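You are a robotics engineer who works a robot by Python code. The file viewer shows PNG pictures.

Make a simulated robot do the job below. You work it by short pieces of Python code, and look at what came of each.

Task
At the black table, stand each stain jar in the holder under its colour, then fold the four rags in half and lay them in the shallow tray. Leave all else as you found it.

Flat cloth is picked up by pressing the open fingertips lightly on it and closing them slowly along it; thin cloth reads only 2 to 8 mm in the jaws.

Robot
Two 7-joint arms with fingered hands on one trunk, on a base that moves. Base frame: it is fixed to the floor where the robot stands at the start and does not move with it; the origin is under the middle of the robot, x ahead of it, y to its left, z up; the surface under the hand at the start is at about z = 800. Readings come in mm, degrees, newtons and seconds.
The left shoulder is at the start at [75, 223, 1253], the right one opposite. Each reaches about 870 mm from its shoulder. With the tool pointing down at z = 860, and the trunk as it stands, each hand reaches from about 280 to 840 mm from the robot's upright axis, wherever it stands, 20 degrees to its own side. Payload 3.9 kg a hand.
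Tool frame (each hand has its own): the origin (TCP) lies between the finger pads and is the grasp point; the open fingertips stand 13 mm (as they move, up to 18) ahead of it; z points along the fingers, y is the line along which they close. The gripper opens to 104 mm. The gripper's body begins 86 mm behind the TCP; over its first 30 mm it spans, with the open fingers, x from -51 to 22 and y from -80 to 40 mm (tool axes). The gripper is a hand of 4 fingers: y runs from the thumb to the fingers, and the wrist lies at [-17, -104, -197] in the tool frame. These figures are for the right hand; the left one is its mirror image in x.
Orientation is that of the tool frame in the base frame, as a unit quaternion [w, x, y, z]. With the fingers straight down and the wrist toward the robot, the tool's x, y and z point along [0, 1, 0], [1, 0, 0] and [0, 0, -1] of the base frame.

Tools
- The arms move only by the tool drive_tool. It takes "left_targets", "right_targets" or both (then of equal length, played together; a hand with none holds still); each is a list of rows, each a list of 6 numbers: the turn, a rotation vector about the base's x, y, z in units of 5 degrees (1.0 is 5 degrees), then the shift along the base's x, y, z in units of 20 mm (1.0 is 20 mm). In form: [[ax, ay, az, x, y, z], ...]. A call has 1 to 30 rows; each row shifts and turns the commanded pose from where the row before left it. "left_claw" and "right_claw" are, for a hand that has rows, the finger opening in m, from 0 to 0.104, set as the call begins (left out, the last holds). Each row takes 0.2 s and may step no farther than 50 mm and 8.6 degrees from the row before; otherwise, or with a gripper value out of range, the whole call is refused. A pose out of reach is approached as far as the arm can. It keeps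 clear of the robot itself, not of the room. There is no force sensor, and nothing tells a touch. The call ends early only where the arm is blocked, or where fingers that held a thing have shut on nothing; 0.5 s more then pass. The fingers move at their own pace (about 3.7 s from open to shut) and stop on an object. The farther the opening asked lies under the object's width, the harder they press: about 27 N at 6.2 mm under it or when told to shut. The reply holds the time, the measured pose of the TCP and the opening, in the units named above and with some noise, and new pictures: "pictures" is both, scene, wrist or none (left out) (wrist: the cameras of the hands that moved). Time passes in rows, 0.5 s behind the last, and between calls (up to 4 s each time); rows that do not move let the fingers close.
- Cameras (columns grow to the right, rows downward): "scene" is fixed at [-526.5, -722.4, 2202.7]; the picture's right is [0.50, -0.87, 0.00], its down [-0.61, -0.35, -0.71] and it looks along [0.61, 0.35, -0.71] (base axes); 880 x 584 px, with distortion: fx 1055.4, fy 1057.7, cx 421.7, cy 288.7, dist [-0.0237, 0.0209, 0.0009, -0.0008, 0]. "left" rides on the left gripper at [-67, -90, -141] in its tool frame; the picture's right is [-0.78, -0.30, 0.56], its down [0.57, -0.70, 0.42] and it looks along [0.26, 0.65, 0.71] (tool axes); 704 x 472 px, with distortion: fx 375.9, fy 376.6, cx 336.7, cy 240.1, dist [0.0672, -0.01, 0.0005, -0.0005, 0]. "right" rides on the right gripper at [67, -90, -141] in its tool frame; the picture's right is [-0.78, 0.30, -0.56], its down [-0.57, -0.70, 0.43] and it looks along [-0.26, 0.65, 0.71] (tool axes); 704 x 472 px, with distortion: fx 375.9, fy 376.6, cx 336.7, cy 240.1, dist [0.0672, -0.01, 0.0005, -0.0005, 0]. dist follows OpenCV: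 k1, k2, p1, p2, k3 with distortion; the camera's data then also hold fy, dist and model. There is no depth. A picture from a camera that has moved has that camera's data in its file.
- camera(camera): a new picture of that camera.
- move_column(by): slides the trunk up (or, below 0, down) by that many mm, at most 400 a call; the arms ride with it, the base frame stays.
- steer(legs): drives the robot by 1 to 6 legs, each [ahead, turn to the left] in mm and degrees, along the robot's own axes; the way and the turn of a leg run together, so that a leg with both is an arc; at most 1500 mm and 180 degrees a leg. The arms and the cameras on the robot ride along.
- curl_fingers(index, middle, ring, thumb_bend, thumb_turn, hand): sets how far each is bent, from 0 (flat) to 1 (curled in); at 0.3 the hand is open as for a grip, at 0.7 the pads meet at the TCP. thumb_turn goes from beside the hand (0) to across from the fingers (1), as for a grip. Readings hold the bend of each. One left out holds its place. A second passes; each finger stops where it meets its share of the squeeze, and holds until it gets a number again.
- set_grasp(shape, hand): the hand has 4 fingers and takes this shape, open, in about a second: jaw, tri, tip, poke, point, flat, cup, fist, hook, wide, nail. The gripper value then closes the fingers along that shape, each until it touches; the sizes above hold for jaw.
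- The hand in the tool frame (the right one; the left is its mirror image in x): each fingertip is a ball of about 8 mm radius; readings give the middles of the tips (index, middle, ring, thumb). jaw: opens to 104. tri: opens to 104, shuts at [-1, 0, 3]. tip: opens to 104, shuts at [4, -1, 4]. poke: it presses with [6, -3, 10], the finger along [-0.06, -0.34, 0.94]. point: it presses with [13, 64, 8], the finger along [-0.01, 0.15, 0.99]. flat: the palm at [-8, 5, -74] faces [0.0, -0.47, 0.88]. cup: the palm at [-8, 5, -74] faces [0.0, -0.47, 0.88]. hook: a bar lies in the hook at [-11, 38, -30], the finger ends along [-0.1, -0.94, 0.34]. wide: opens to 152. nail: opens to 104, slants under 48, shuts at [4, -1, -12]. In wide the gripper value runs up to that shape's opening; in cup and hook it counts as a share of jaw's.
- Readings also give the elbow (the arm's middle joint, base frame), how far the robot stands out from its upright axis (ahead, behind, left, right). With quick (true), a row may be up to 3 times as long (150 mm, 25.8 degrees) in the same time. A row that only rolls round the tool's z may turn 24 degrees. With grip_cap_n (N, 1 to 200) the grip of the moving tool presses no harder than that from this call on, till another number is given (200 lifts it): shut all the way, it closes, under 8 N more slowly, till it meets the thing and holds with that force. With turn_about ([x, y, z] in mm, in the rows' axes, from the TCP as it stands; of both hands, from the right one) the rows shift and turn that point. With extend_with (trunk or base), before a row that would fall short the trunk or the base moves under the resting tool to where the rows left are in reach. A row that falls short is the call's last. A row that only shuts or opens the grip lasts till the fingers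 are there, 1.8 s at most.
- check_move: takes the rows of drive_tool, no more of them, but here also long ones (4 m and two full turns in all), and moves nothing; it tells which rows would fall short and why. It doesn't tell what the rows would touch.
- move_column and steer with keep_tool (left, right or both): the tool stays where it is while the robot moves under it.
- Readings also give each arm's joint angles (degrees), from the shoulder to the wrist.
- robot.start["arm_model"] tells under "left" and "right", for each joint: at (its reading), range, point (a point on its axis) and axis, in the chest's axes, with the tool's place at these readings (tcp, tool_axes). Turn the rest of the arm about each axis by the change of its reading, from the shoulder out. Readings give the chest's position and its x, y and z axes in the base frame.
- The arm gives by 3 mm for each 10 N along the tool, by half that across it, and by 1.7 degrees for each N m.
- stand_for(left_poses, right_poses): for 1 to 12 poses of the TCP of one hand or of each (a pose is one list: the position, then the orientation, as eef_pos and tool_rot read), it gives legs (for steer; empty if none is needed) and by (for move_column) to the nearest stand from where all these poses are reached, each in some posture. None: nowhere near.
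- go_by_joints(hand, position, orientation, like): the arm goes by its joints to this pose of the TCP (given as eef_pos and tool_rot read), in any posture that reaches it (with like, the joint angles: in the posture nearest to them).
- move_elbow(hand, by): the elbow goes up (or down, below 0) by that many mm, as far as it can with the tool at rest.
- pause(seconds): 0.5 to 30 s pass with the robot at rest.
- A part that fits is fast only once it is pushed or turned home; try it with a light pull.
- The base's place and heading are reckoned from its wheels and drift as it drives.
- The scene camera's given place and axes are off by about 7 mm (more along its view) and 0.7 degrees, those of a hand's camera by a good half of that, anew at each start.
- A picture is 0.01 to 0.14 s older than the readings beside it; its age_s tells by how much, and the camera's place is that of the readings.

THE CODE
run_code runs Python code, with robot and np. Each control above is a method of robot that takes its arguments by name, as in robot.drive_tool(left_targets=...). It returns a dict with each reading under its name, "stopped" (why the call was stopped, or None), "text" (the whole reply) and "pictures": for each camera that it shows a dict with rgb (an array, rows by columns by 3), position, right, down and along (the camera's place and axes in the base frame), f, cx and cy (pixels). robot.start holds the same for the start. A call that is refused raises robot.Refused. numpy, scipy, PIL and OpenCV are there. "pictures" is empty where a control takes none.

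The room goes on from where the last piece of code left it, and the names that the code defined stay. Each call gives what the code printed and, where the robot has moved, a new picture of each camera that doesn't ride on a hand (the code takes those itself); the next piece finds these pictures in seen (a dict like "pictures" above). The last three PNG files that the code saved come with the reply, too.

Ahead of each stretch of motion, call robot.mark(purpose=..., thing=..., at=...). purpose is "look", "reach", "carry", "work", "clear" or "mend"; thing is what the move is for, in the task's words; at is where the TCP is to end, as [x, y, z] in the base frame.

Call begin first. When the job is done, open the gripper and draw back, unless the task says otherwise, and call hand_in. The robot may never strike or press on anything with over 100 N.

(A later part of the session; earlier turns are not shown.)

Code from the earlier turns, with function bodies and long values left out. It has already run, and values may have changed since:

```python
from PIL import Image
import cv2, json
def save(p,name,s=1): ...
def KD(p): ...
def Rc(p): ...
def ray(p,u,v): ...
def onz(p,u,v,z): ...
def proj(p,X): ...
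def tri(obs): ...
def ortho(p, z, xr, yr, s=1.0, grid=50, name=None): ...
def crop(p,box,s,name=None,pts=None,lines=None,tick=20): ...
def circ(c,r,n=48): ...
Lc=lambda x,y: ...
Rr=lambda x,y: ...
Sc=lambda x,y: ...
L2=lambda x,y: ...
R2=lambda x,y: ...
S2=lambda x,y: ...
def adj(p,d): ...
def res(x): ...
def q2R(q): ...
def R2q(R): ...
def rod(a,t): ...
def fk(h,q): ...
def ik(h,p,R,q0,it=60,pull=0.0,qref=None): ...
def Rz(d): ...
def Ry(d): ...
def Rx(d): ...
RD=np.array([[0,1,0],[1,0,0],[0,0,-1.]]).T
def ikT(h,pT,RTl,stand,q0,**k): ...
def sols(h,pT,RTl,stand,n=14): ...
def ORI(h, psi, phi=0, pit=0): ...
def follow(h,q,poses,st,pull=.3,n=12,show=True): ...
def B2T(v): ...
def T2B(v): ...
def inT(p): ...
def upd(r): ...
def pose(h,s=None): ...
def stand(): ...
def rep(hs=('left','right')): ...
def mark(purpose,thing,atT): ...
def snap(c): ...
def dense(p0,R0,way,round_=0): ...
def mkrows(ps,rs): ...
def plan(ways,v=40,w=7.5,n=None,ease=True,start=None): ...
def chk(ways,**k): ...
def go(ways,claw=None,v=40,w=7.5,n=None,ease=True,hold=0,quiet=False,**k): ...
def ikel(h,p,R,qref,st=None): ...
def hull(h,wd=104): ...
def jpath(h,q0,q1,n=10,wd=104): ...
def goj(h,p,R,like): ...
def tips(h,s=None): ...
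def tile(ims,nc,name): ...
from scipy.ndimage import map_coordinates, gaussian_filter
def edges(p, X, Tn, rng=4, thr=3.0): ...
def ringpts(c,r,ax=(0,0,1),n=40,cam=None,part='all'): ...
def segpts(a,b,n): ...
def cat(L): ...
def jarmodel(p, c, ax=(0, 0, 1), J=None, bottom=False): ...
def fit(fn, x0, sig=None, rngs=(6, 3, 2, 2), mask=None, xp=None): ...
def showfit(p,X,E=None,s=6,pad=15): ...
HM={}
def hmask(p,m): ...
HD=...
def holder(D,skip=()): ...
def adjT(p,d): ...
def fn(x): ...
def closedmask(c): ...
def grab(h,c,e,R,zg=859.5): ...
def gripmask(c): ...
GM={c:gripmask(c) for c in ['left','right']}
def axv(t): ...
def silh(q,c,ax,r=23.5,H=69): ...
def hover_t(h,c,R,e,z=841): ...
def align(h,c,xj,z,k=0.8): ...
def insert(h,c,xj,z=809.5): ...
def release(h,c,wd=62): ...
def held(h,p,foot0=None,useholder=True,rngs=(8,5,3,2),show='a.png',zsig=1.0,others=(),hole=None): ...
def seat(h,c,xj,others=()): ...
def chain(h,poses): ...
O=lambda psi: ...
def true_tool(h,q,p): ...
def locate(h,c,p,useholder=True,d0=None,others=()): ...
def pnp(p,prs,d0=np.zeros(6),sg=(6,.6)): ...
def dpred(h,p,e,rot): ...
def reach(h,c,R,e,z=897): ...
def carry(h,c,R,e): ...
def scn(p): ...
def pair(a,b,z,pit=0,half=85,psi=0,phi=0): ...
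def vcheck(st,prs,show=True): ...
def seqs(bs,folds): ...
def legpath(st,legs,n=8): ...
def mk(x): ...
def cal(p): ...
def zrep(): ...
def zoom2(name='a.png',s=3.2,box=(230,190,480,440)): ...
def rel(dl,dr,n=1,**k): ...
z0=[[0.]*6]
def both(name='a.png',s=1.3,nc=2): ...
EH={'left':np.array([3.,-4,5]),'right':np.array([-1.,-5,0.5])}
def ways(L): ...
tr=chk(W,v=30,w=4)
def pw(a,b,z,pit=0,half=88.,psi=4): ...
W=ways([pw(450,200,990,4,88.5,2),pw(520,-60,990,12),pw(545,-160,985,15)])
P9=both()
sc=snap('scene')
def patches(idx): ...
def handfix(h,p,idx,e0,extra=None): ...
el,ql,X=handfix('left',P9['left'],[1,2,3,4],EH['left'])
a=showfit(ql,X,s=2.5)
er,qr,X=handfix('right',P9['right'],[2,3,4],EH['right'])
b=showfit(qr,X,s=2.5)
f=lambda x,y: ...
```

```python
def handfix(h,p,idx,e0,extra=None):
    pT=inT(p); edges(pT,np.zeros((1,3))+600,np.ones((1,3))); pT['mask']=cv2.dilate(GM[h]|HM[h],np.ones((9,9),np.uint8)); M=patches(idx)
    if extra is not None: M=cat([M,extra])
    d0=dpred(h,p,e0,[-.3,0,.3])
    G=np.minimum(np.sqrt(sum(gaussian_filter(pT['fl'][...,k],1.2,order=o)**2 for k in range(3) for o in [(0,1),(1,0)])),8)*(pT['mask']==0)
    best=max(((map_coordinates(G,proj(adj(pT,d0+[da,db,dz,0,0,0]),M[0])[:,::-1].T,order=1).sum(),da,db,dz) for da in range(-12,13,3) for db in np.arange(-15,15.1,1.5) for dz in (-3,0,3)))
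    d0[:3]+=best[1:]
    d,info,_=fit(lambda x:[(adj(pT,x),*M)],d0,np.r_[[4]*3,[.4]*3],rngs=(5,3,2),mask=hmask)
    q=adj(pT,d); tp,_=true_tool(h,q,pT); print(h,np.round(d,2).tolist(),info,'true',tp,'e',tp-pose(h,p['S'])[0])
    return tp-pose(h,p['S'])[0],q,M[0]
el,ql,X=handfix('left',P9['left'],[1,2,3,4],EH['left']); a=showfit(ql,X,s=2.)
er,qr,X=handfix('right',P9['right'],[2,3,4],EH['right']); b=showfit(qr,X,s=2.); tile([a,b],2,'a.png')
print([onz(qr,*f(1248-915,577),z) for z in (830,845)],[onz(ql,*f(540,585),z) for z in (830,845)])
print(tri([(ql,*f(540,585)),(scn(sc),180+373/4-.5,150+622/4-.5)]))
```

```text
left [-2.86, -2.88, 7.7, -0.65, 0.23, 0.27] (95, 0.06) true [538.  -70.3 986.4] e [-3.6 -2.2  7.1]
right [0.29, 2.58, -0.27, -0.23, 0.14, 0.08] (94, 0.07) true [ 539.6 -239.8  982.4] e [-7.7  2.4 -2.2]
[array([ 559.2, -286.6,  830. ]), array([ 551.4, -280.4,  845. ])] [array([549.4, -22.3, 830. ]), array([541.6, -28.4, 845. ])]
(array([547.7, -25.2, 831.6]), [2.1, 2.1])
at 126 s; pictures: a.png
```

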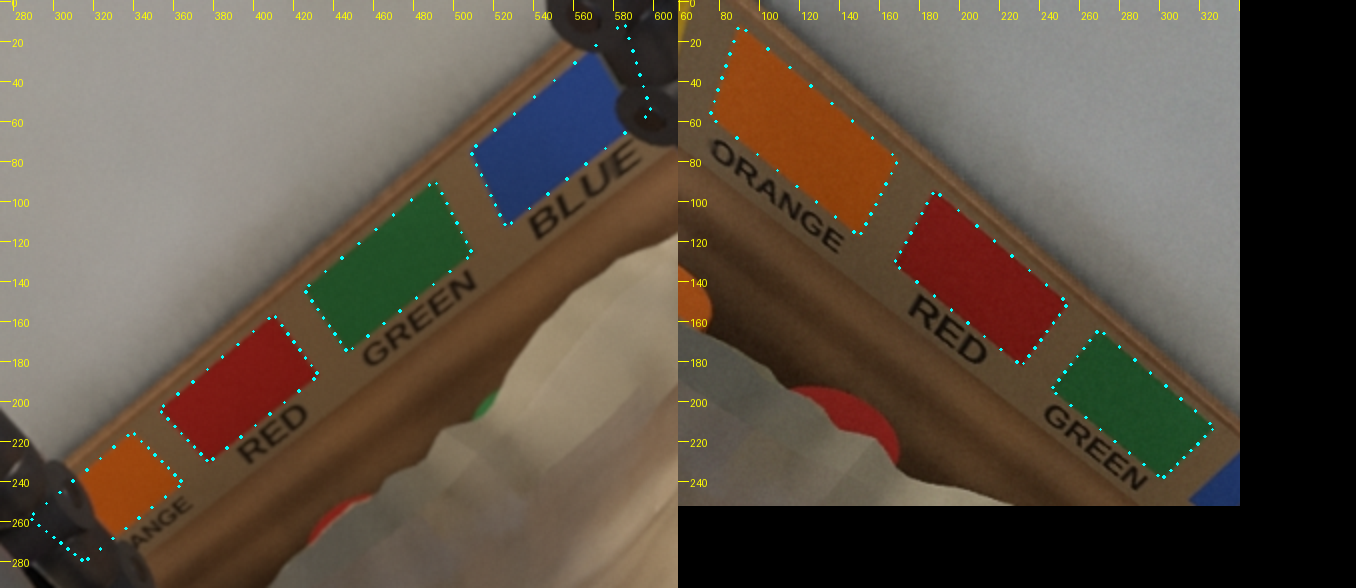

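```python
EH={'left':el.copy(),'right':er.copy()}; EH['left'][2]=6; EH['right'][2]=-1
k=dict(half=87.5); bc=-160.5
W=ways([pw(551,bc,966,15,**k),pw(527,bc,943,17,**k),pw(470,bc,888,21,**k),pw(430,bc,846,24,**k),pw(417,bc,834,25,**k)])
chk(W,v=15); go(W,v=15); zrep(); P10=both()
sc=snap('scene'); crop(sc,(180,200,520,470),4,'b.png',tick=0)
```

```text
16 rows: every row is in reach
left fingertips at the last pose, as now bent (base frame): [[418.0, 95.0, 826.0], [410.0, 111.0, 825.0], [376.0, 117.0, 886.0], [403.0, 97.0, 819.0]]
right fingertips at the last pose, as now bent (base frame): [[493.0, -53.0, 836.0], [495.0, -73.0, 831.0], [473.0, -104.0, 891.0], [483.0, -65.0, 831.0]]
left [421.1 -70.1 828. ] y [0.9, -0.07, 0.42] z [0.42, 0.0, -0.91] w 0.0 q [78.0, -1.0, -120.0, 79.0, 16.0, -78.0, 132.0] el [ 259.  236. 1167.]
right [ 424.  -250.1  834.6] y [0.9, 0.07, 0.42] z [0.42, 0.0, -0.91] w 2.1 q [36.0, 88.0, -93.0, 101.0, -60.0, -35.0, 153.0] el [  71. -396. 1237.]
t 129.1 stand [ -87.7  105.7    0.5 1252.2]
left [421.1 -70.1 828. ] 0.0 [[-7.6, -0.3, 3.2], [10.9, -2.0, 2.6], [-0.3, -15.1, 2.8]] [  0.9 -24.9  -4.1]
right [ 424.  -250.1  834.6] 2.1 [[8.1, 8.8, 2.0], [-10.9, 0.3, 4.3], [1.3, -5.9, 1.0]] [ -0.6 -24.9   4. ]
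at 129 s; pictures: scene, a.png, b.png
```

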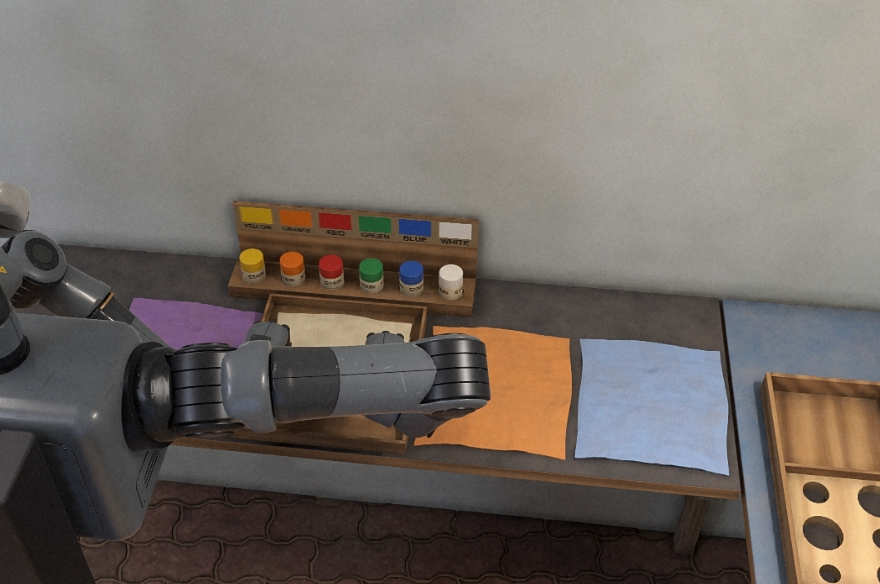

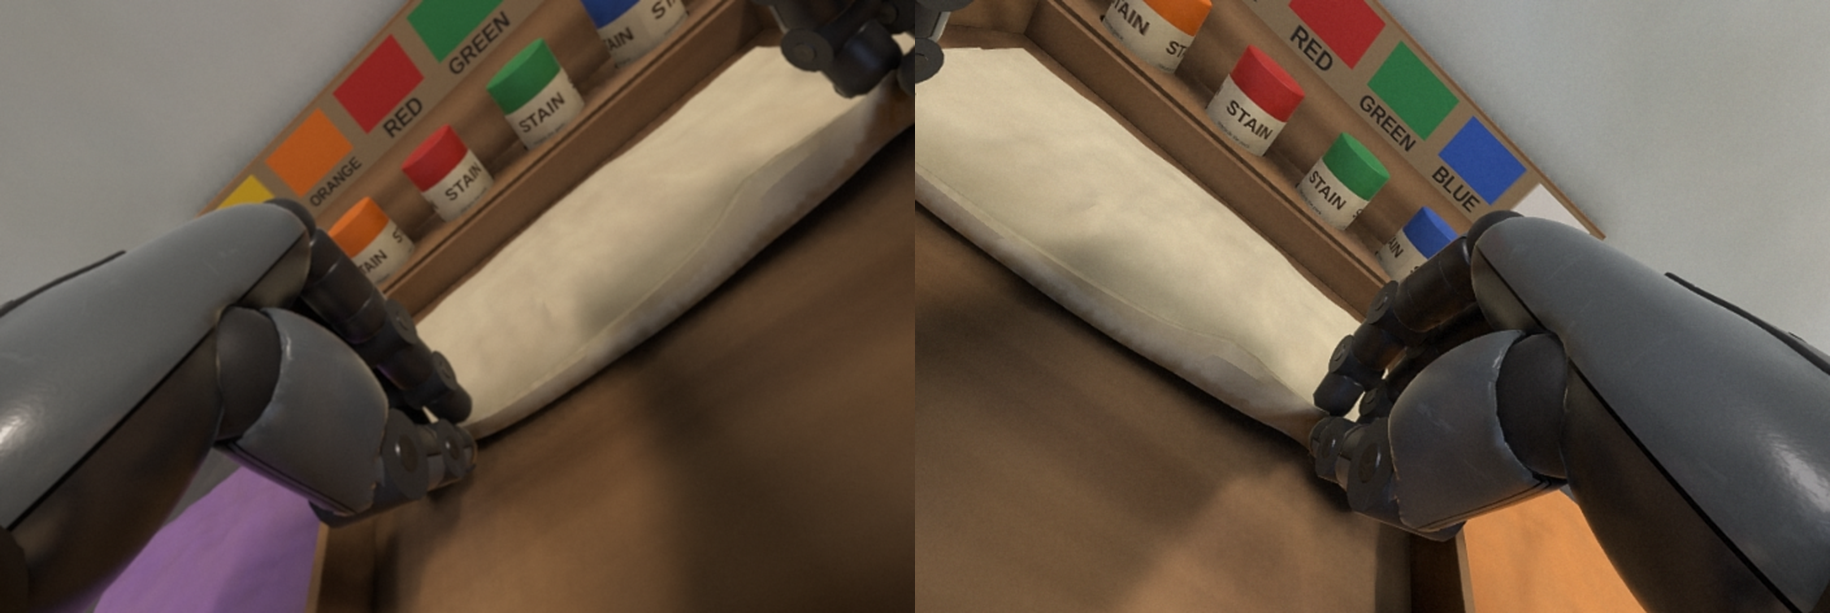

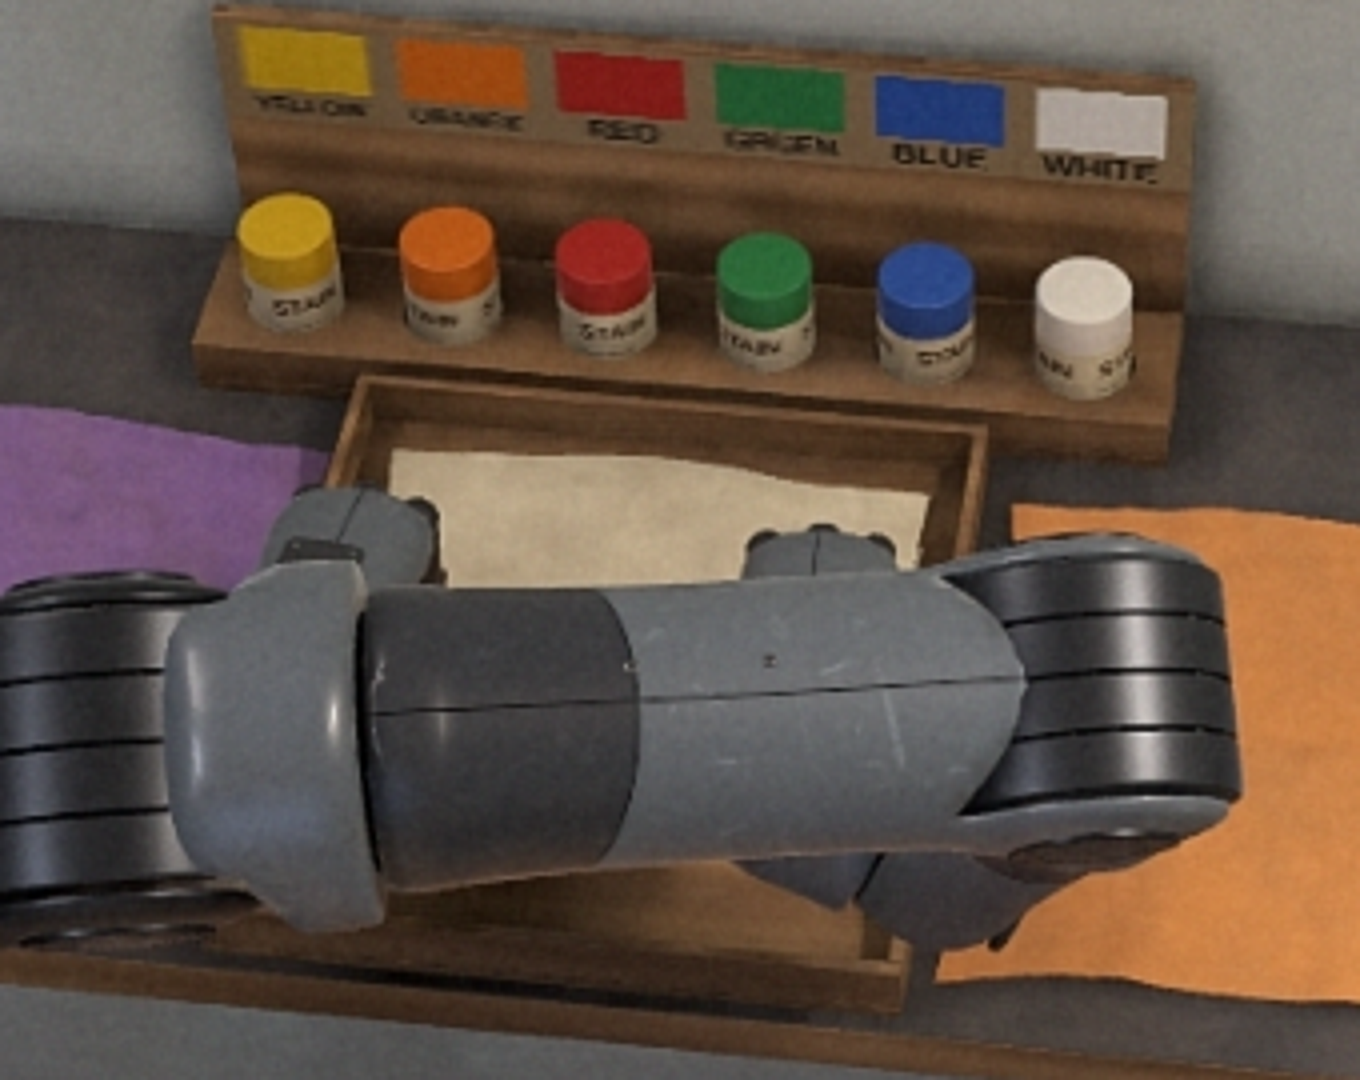

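```python
el,ql,X=handfix('left',P10['left'],[2,3,4],EH['left']); er,qr,X=handfix('right',P10['right'],[1,2,3],EH['right'])
mark('clear','cream rag',pw(385,-150,885)['right'][0])
upd(robot.drive_tool(left_targets=z0,right_targets=z0,left_claw=.022,right_claw=.022))
W=ways([pw(400,bc,850,25,**k),pw(380,bc+15,895,18,half=89)])
go(W,claw={'left':54,'right':54},v=18); P11=both()
```

```text
left [-2.36, -2.64, 3.7, -0.57, -0.05, 0.21] (78, 0.04) true [418.5 -71.7 831.8] e [-2.6 -1.6  3.8]
right [-0.11, 2.41, 1.19, -0.28, 0.06, 0.2] (78, 0.09) true [ 416.6 -247.5  832.7] e [-7.4  2.6 -1.9]
left [384.  -54.2 889.2] y [0.95, -0.06, 0.31] z [0.31, -0.0, -0.95] w 53.1 q [83.0, 9.0, -111.0, 99.0, 22.0, -84.0, 128.0] el [ 280.  274. 1207.]
right [ 388.1 -237.6  895.5] y [0.95, 0.07, 0.31] z [0.31, -0.0, -0.95] w 51.7 q [39.0, 102.0, -93.0, 119.0, -45.0, -30.0, 138.0] el [  35. -401. 1298.]
t 132.0 stand [ -87.8  105.4    0.5 1252.6]
at 132 s; pictures: scene, a.png
```

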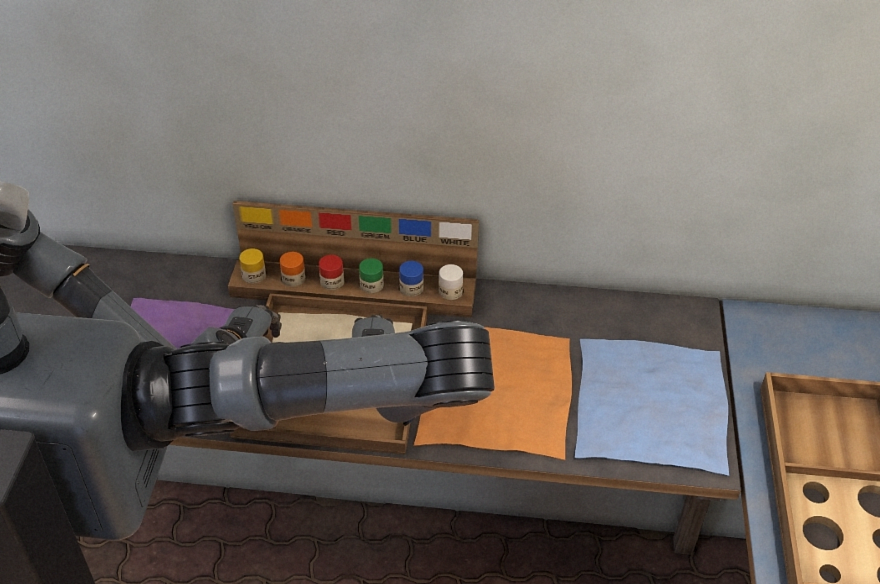

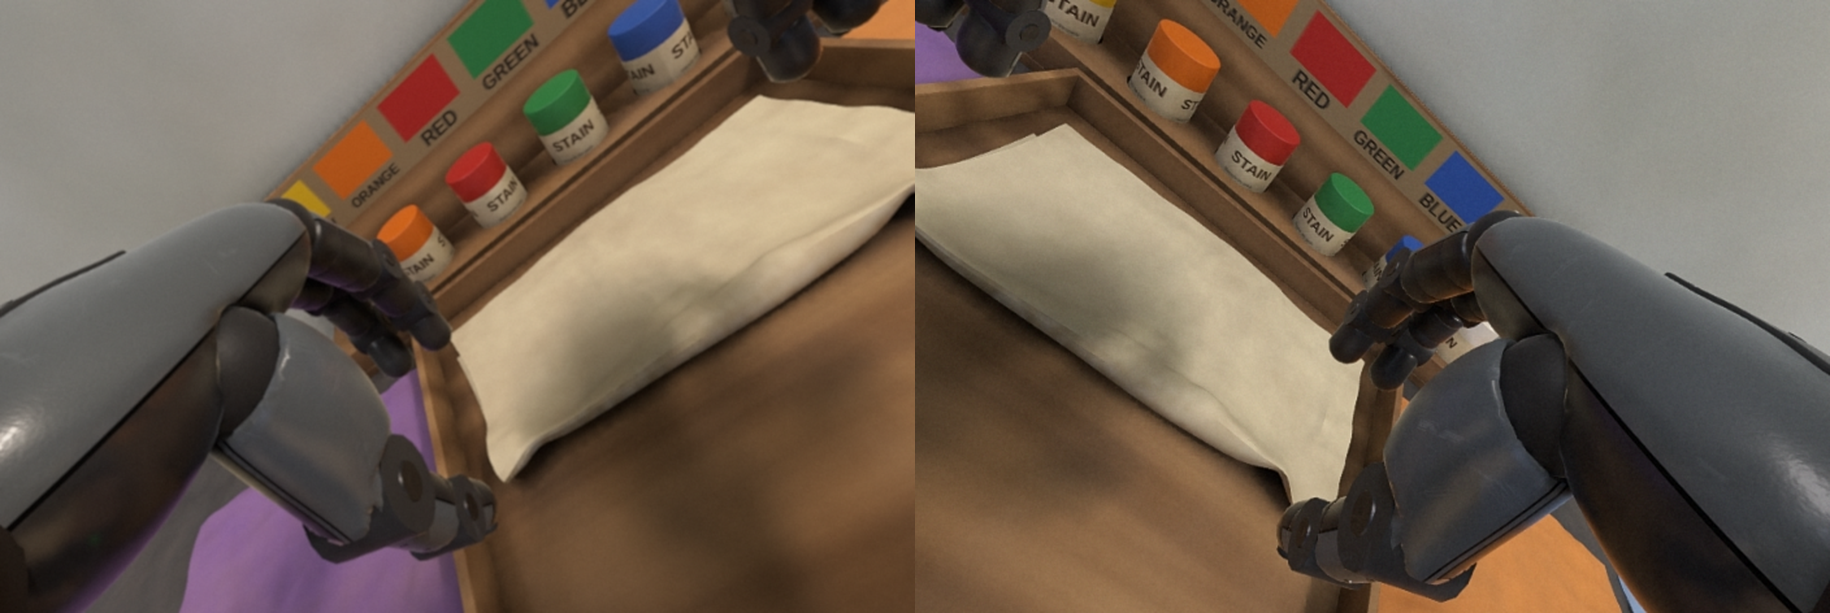

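```python
el,ql,X=handfix('left',P11['left'],[2,3,4],el); er,qr,X=handfix('right',P11['right'],[1,2,3],er)
tile([ortho(ql,814,(380,600),(-320,0),3,20),ortho(qr,814,(380,600),(-320,0),3,20)],1,'a.png')
```

```text
left [-1.66, -4.21, 5.46, -0.6, 0.09, 0.36] (89, 0.09) true [381.7 -57.3 894.4] e [-2.2 -3.1  5.2]
right [1.87, 2.03, -0.68, -0.19, 0.01, 0.18] (85, 0.08) true [ 382.4 -235.4  892.6] e [-5.7  2.2 -2.9]
at 132 s; pictures: a.png
```

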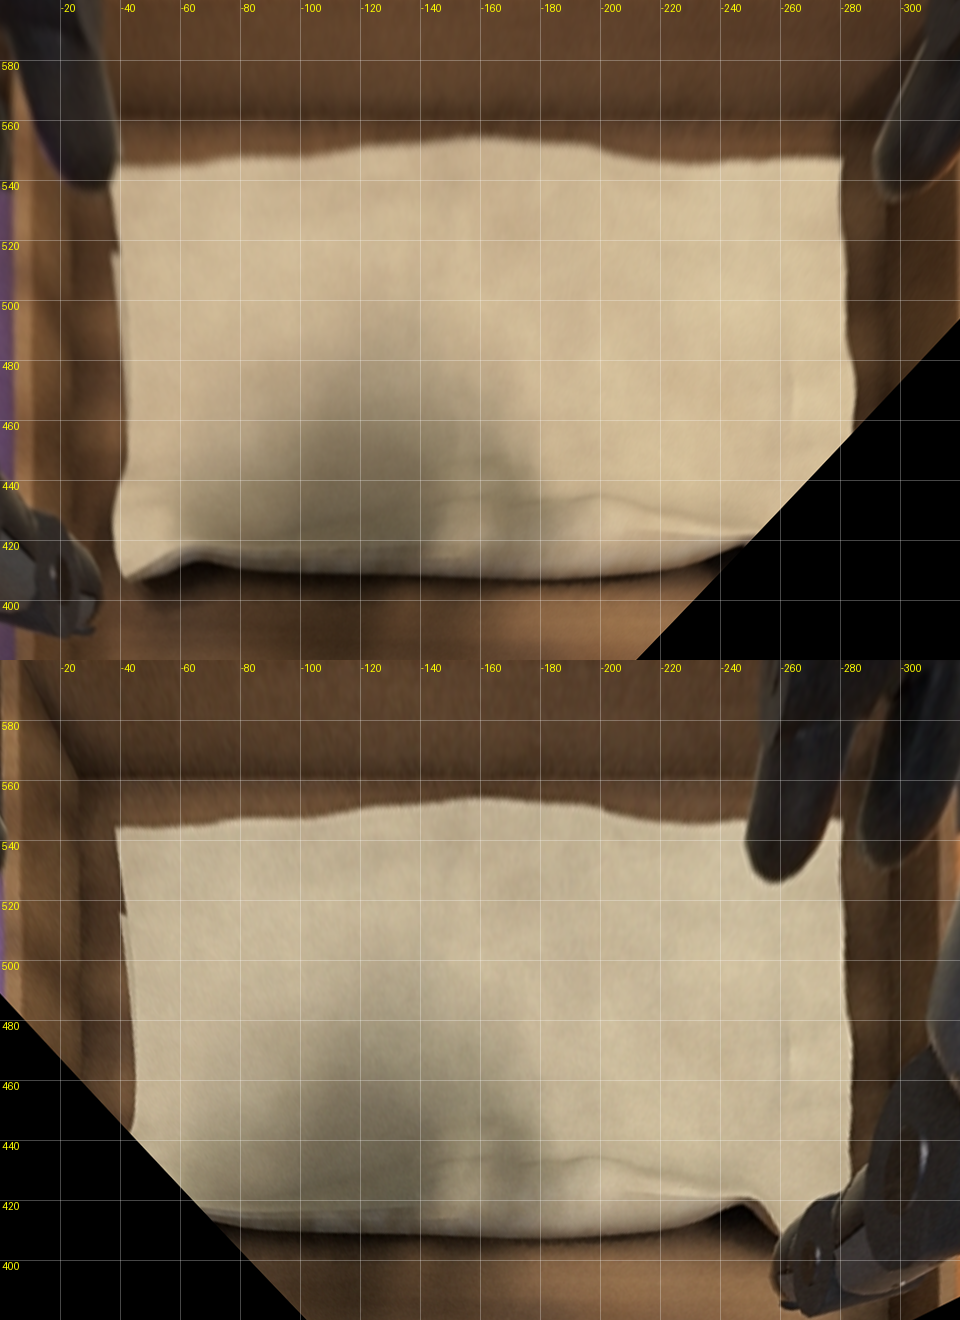

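```python
EH={'left':np.array([0.,-3.5,5]),'right':np.array([-4.,-1.5,-1])}
def pp(al,ar,bl,br,z,pit=0): return {'left':(np.array([al,bl,z])-EH['left'],Ry(-pit)@RD),'right':(np.array([ar,br,z])-EH['right'],Ry(-pit)@RD)}
W=ways([pw(385,-20,905,8,89,2),pp(405,400,190,10,895,2),pp(428,422,217,38,862,0)])
chk(W,v=40); mark('reach','purple rag',[424,38,816]); go(W,claw={'left':49,'right':49},v=40)
P12=both('a.png'); sc=snap('scene')
el,ql,X=handfix('left',P12['left'],[4,5],EH['left'],extra=holder(HD,skip=range(6))); er,qr,X=handfix('right',P12['right'],[3,4,5],EH['right'],extra=holder(HD,skip=range(6)))
tile([ortho(ql,805.5,(260,620),(-40,290),2,20),ortho(qr,805.5,(260,620),(-40,290),2,20),ortho(scn(sc),805.5,(260,620),(-40,290),2,20),ortho(scn(sc),811,(260,620),(-320,10),2,20)],2,'b.png')
```

```text
9 rows: every row is in reach
left fingertips at the last pose, as now bent (base frame): [[342.0, 375.0, 853.0], [335.0, 395.0, 853.0], [289.0, 396.0, 911.0], [274.0, 357.0, 854.0]]
right fingertips at the last pose, as now bent (base frame): [[403.0, 226.0, 859.0], [413.0, 207.0, 859.0], [382.0, 173.0, 917.0], [344.0, 190.0, 860.0]]
left [428.2 220.6 857.2] y [1.0, -0.0, 0.0] z [0.0, 0.0, -1.0] w 48.3 q [82.0, 56.0, -121.0, 118.0, 18.0, -54.0, 118.0] el [ 235.  497. 1270.]
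right [425.7  38.8 863.4] y [1.0, -0.0, 0.0] z [0.0, 0.0, -1.0] w 48.9 q [62.0, 53.0, -97.0, 117.0, 19.0, -66.0, 103.0] el [ 223. -288. 1189.]
t 134.8 stand [ -88.1  105.8    0.5 1252.7]
left [2.78, -5.32, 6.69, -0.26, -0.1, -0.02] (8, 0.13) true [431.3 216.  864.3] e [ 3.1 -4.6  7.1]
right [2.84, 0.42, -1.74, -0.58, 0.07, 0.23] (170, 0.11) true [420.6  38.9 862.4] e [-5.1  0.1 -1. ]
at 135 s; pictures: scene, a.png, b.png
```

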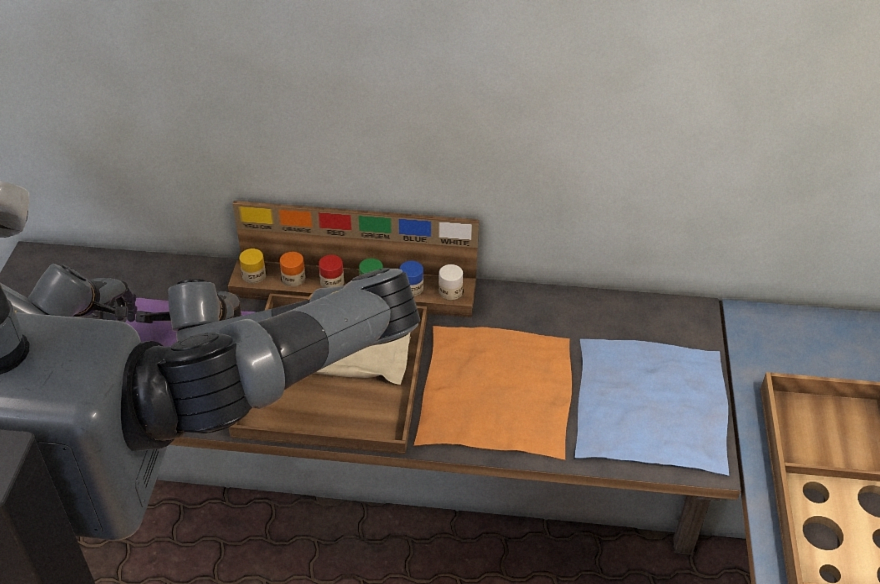

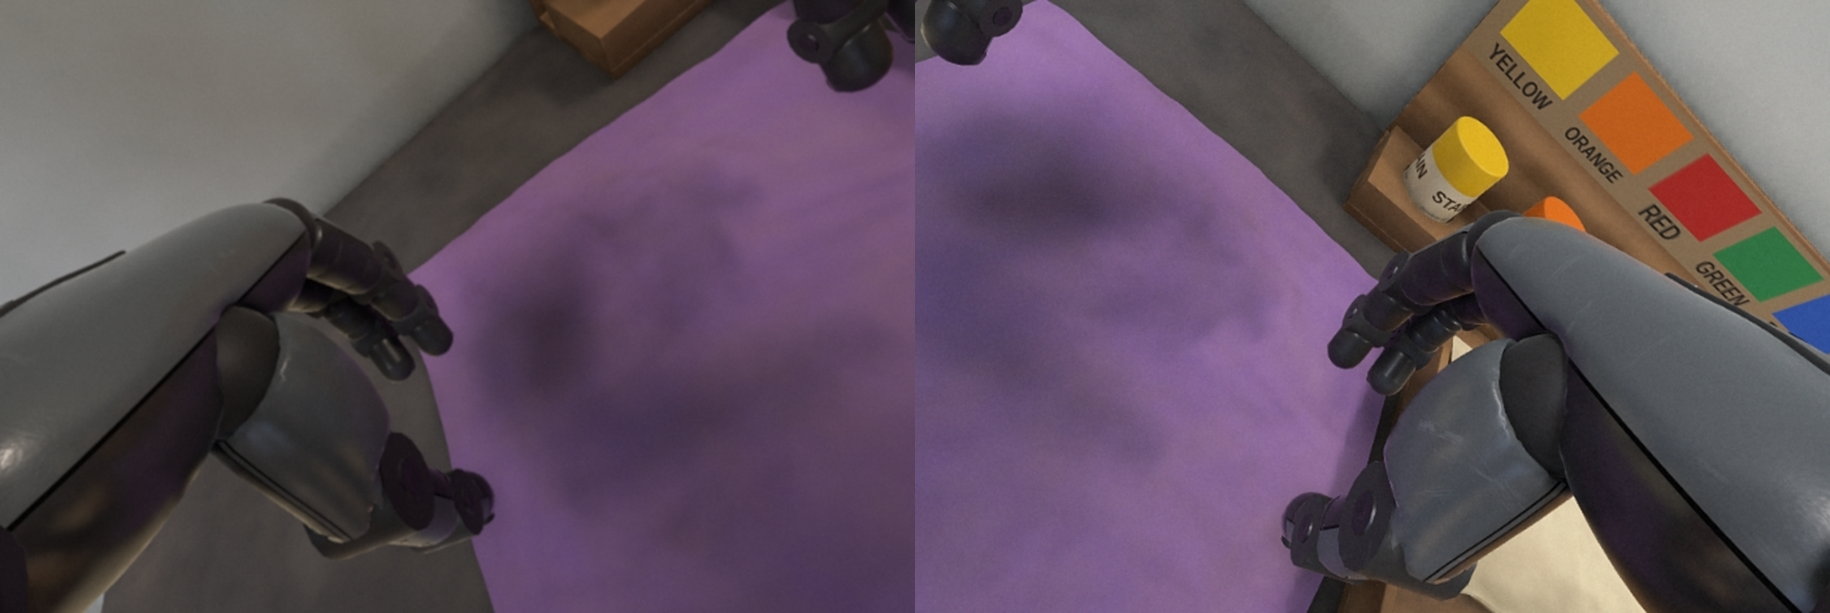

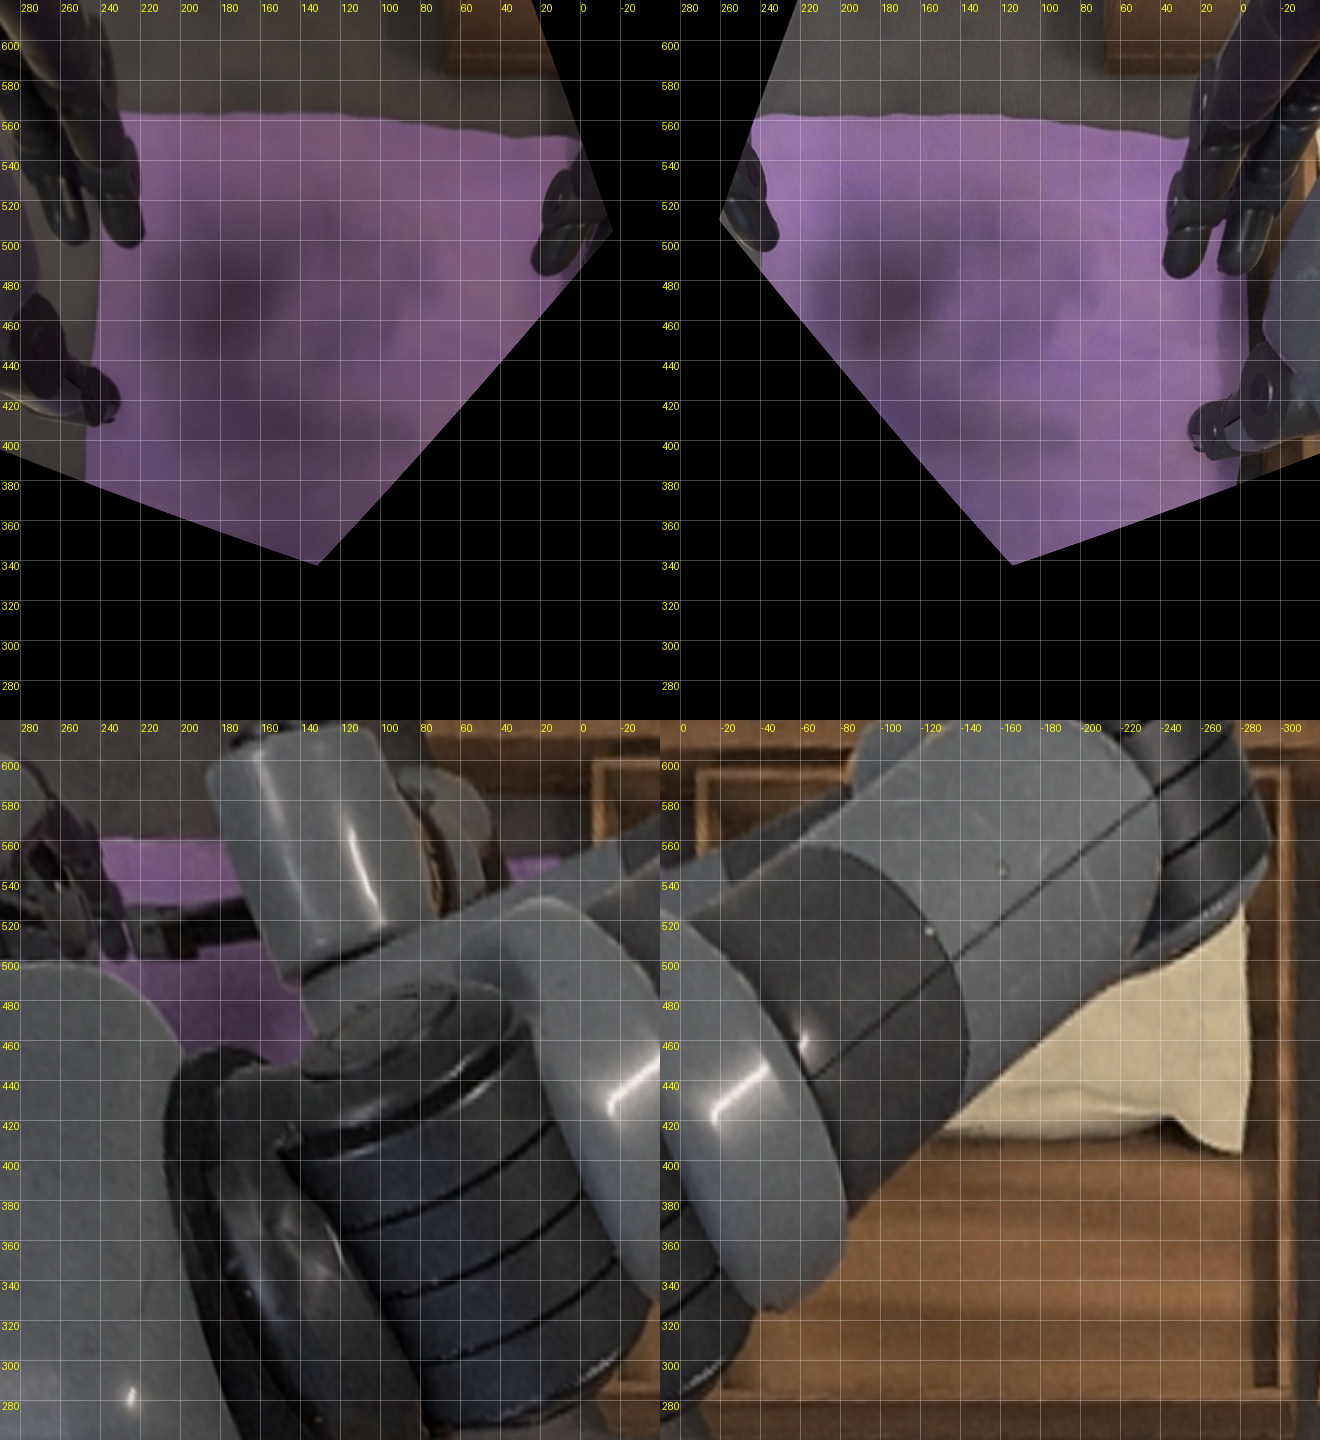

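```python
EH={'left':np.array([1.5,-5.5,6]),'right':np.array([-5.1,0.1,-1.])}
T=pp(431.5,424.5,211,31.5,814.3,-.5)
go(ways([pp(431.5,424.5,211,31.5,835,-.5),T]),v=9,quiet=True); zrep(); print('give',[round(pose(h)[0][2]-T[h][0][2],1) for h in T])
P13=zoom2()
```

```text
left [430.3 216.4 810.6] 48.2 [[-10.8, 30.6, 4.1], [11.4, 32.0, 2.2], [-0.4, -32.6, 2.6]] [-0.1  0.5  0.1]
right [429.6  31.5 816.2] 49.0 [[9.7, 31.6, 3.7], [-10.5, 33.2, 4.0], [-0.1, -33.2, 2.7]] [ 0.1  0.3 -0.1]
give [np.float64(2.3), np.float64(0.9)]
at 137 s; pictures: scene, a.png
```

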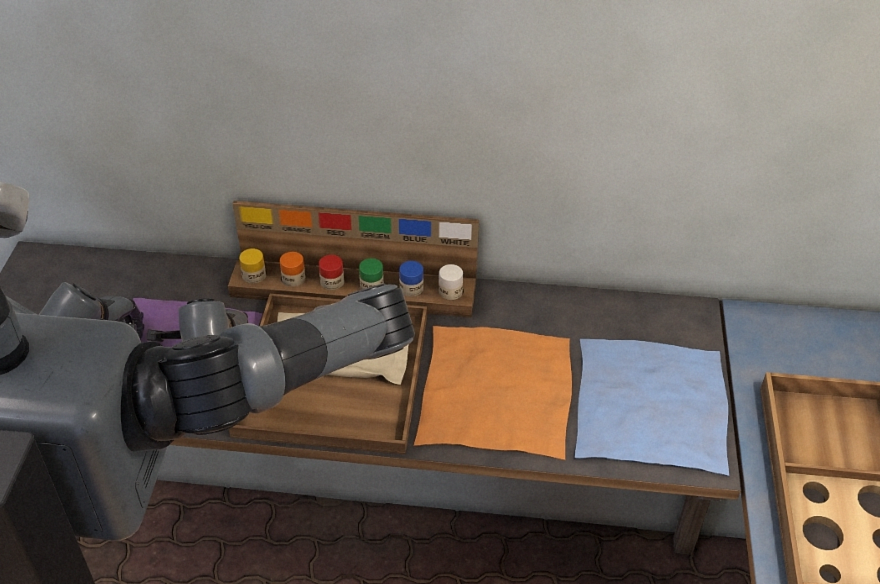

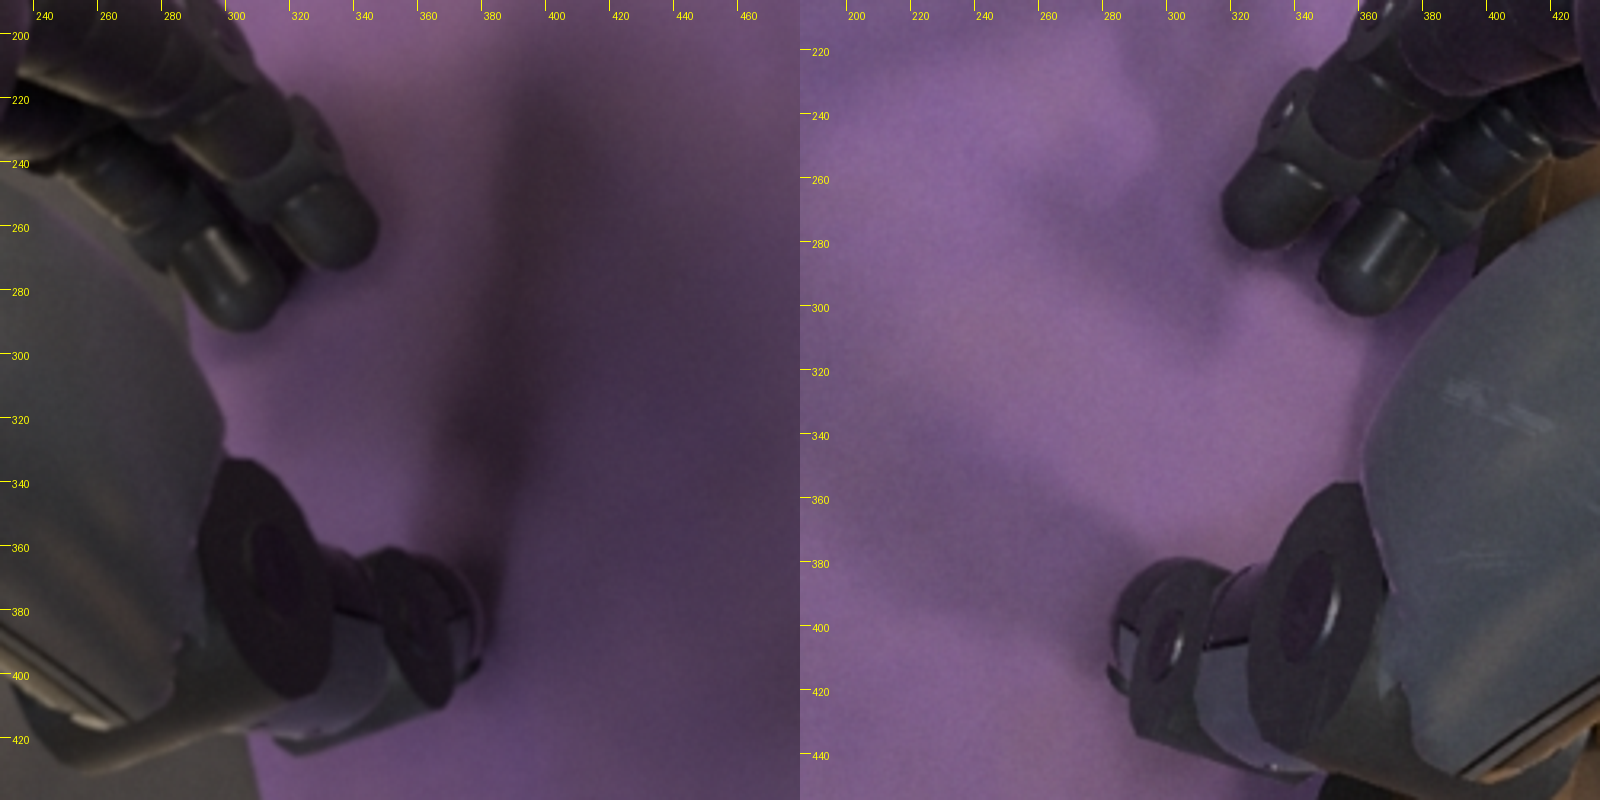

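```python
mark('work','purple rag',pose('right')[0])
r=upd(robot.drive_tool(left_targets=z0*10,right_targets=[[0,0,0,0,0,-1.2/20]]+z0*9,left_claw=0.,right_claw=0.,grip_cap_n=12)); zrep()
P14=both()
def tc(p,e,rot=(-.4,0,.2)): return adj(inT(p),dpred(p['cam'],p,e,list(rot)))
def cmp2(A,B,br,name='b.png',ar=(330,600),s=2.2):
    tile([ortho(tc(X[h],EH[h]),805.5,ar,br,s,20) for X in (A,B) for h in ['left','right']],2,name)
cmp2(P13,P14,(-30,270))
```

```text
left [430.6 216.  811.1] 6.9 [[-7.6, 11.5, 4.0], [11.4, 26.5, 3.7], [-0.1, -7.0, 4.3]] [-0.1  0.4 -0. ]
right [430.8  31.6 816.7] 8.5 [[9.2, 27.9, 4.3], [-10.8, 4.0, 6.0], [0.3, -10.4, 2.9]] [ 0.1  0.1 -0. ]
at 139 s; pictures: scene, a.png, b.png
```

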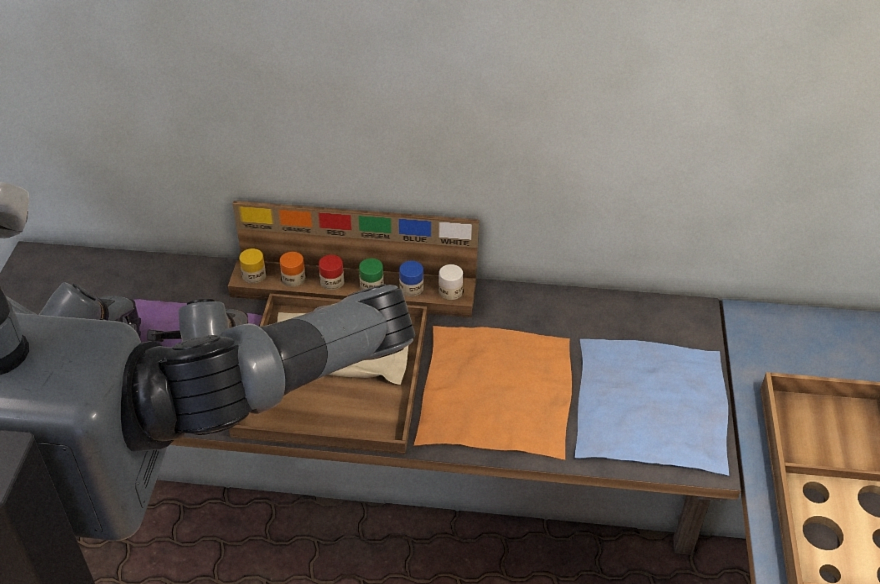

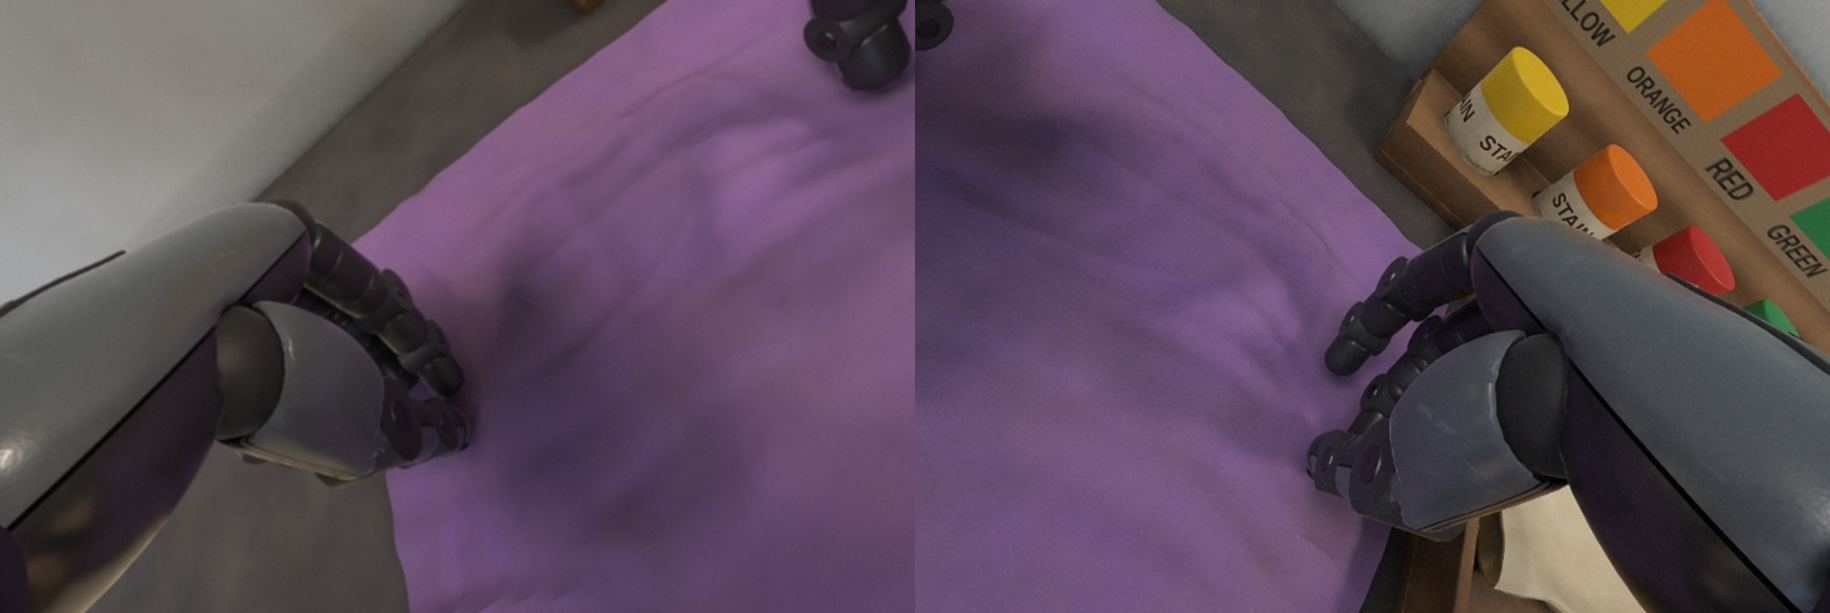

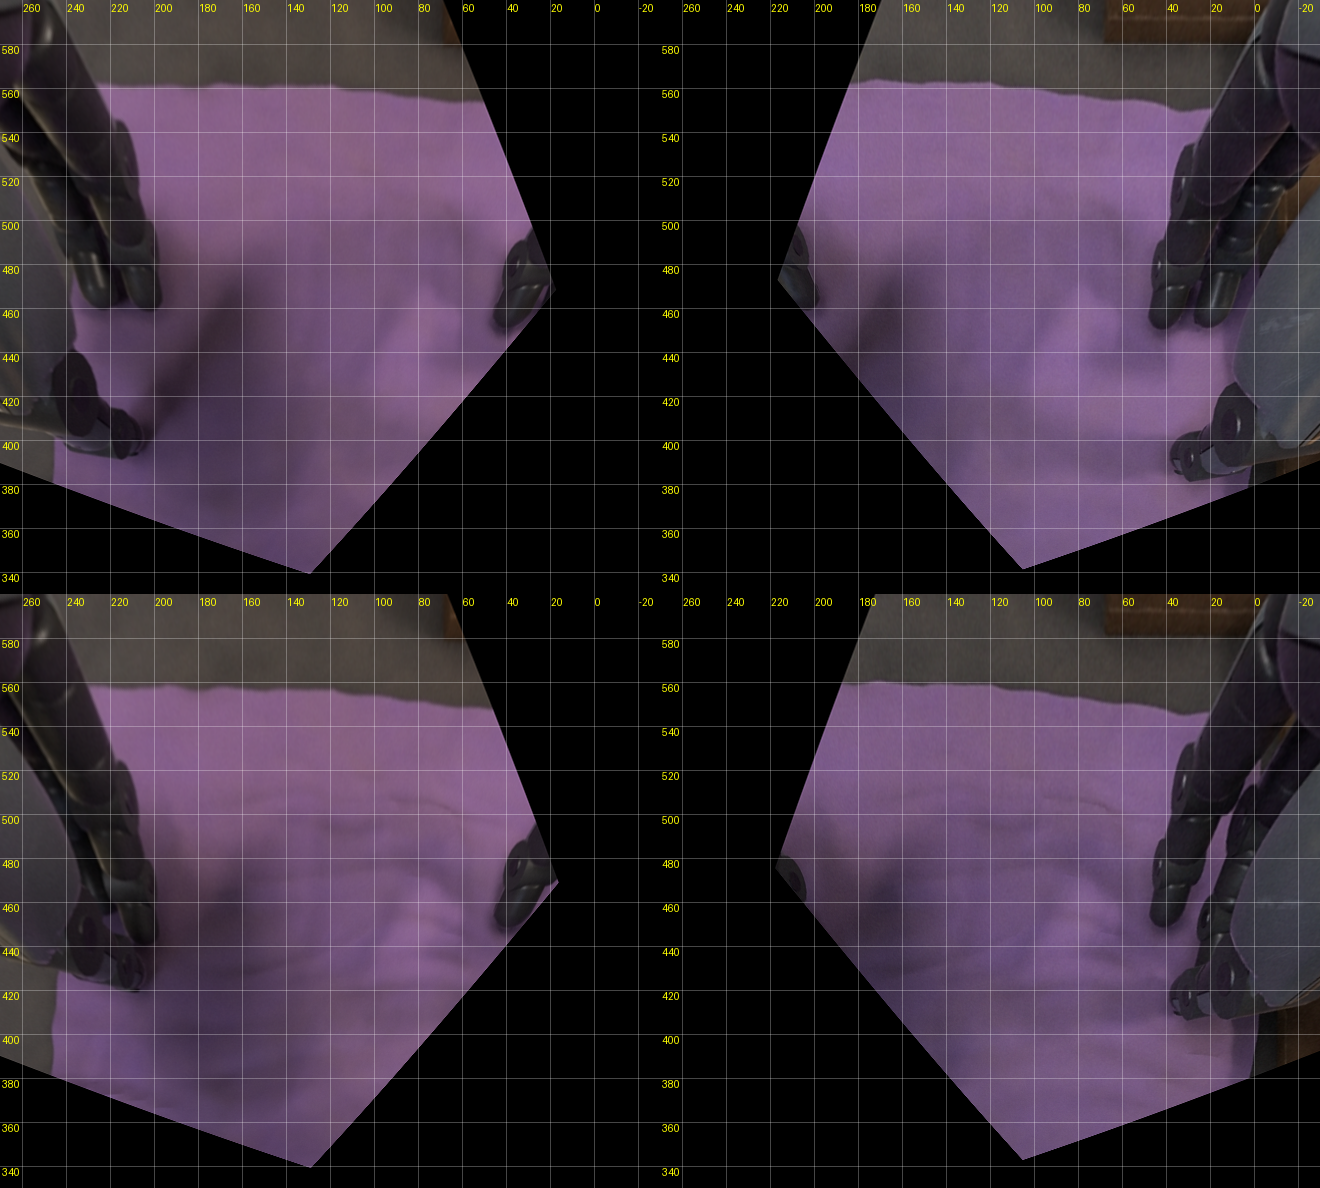

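```python
def enh(p,box,s):
    im=np.array(crop(p,box,s,tick=0)).astype(float); lo,hi=np.percentile(im,1),np.percentile(im,99.5)
    return Image.fromarray(np.clip((im-lo)/(hi-lo)*255,0,255).astype(np.uint8))
tile([enh(P14['left'],(270,220,470,400),4.5),enh(P14['right'],(196,235,396,415),4.5)],2,'a.png')
```

```text
at 139 s; pictures: a.png
```

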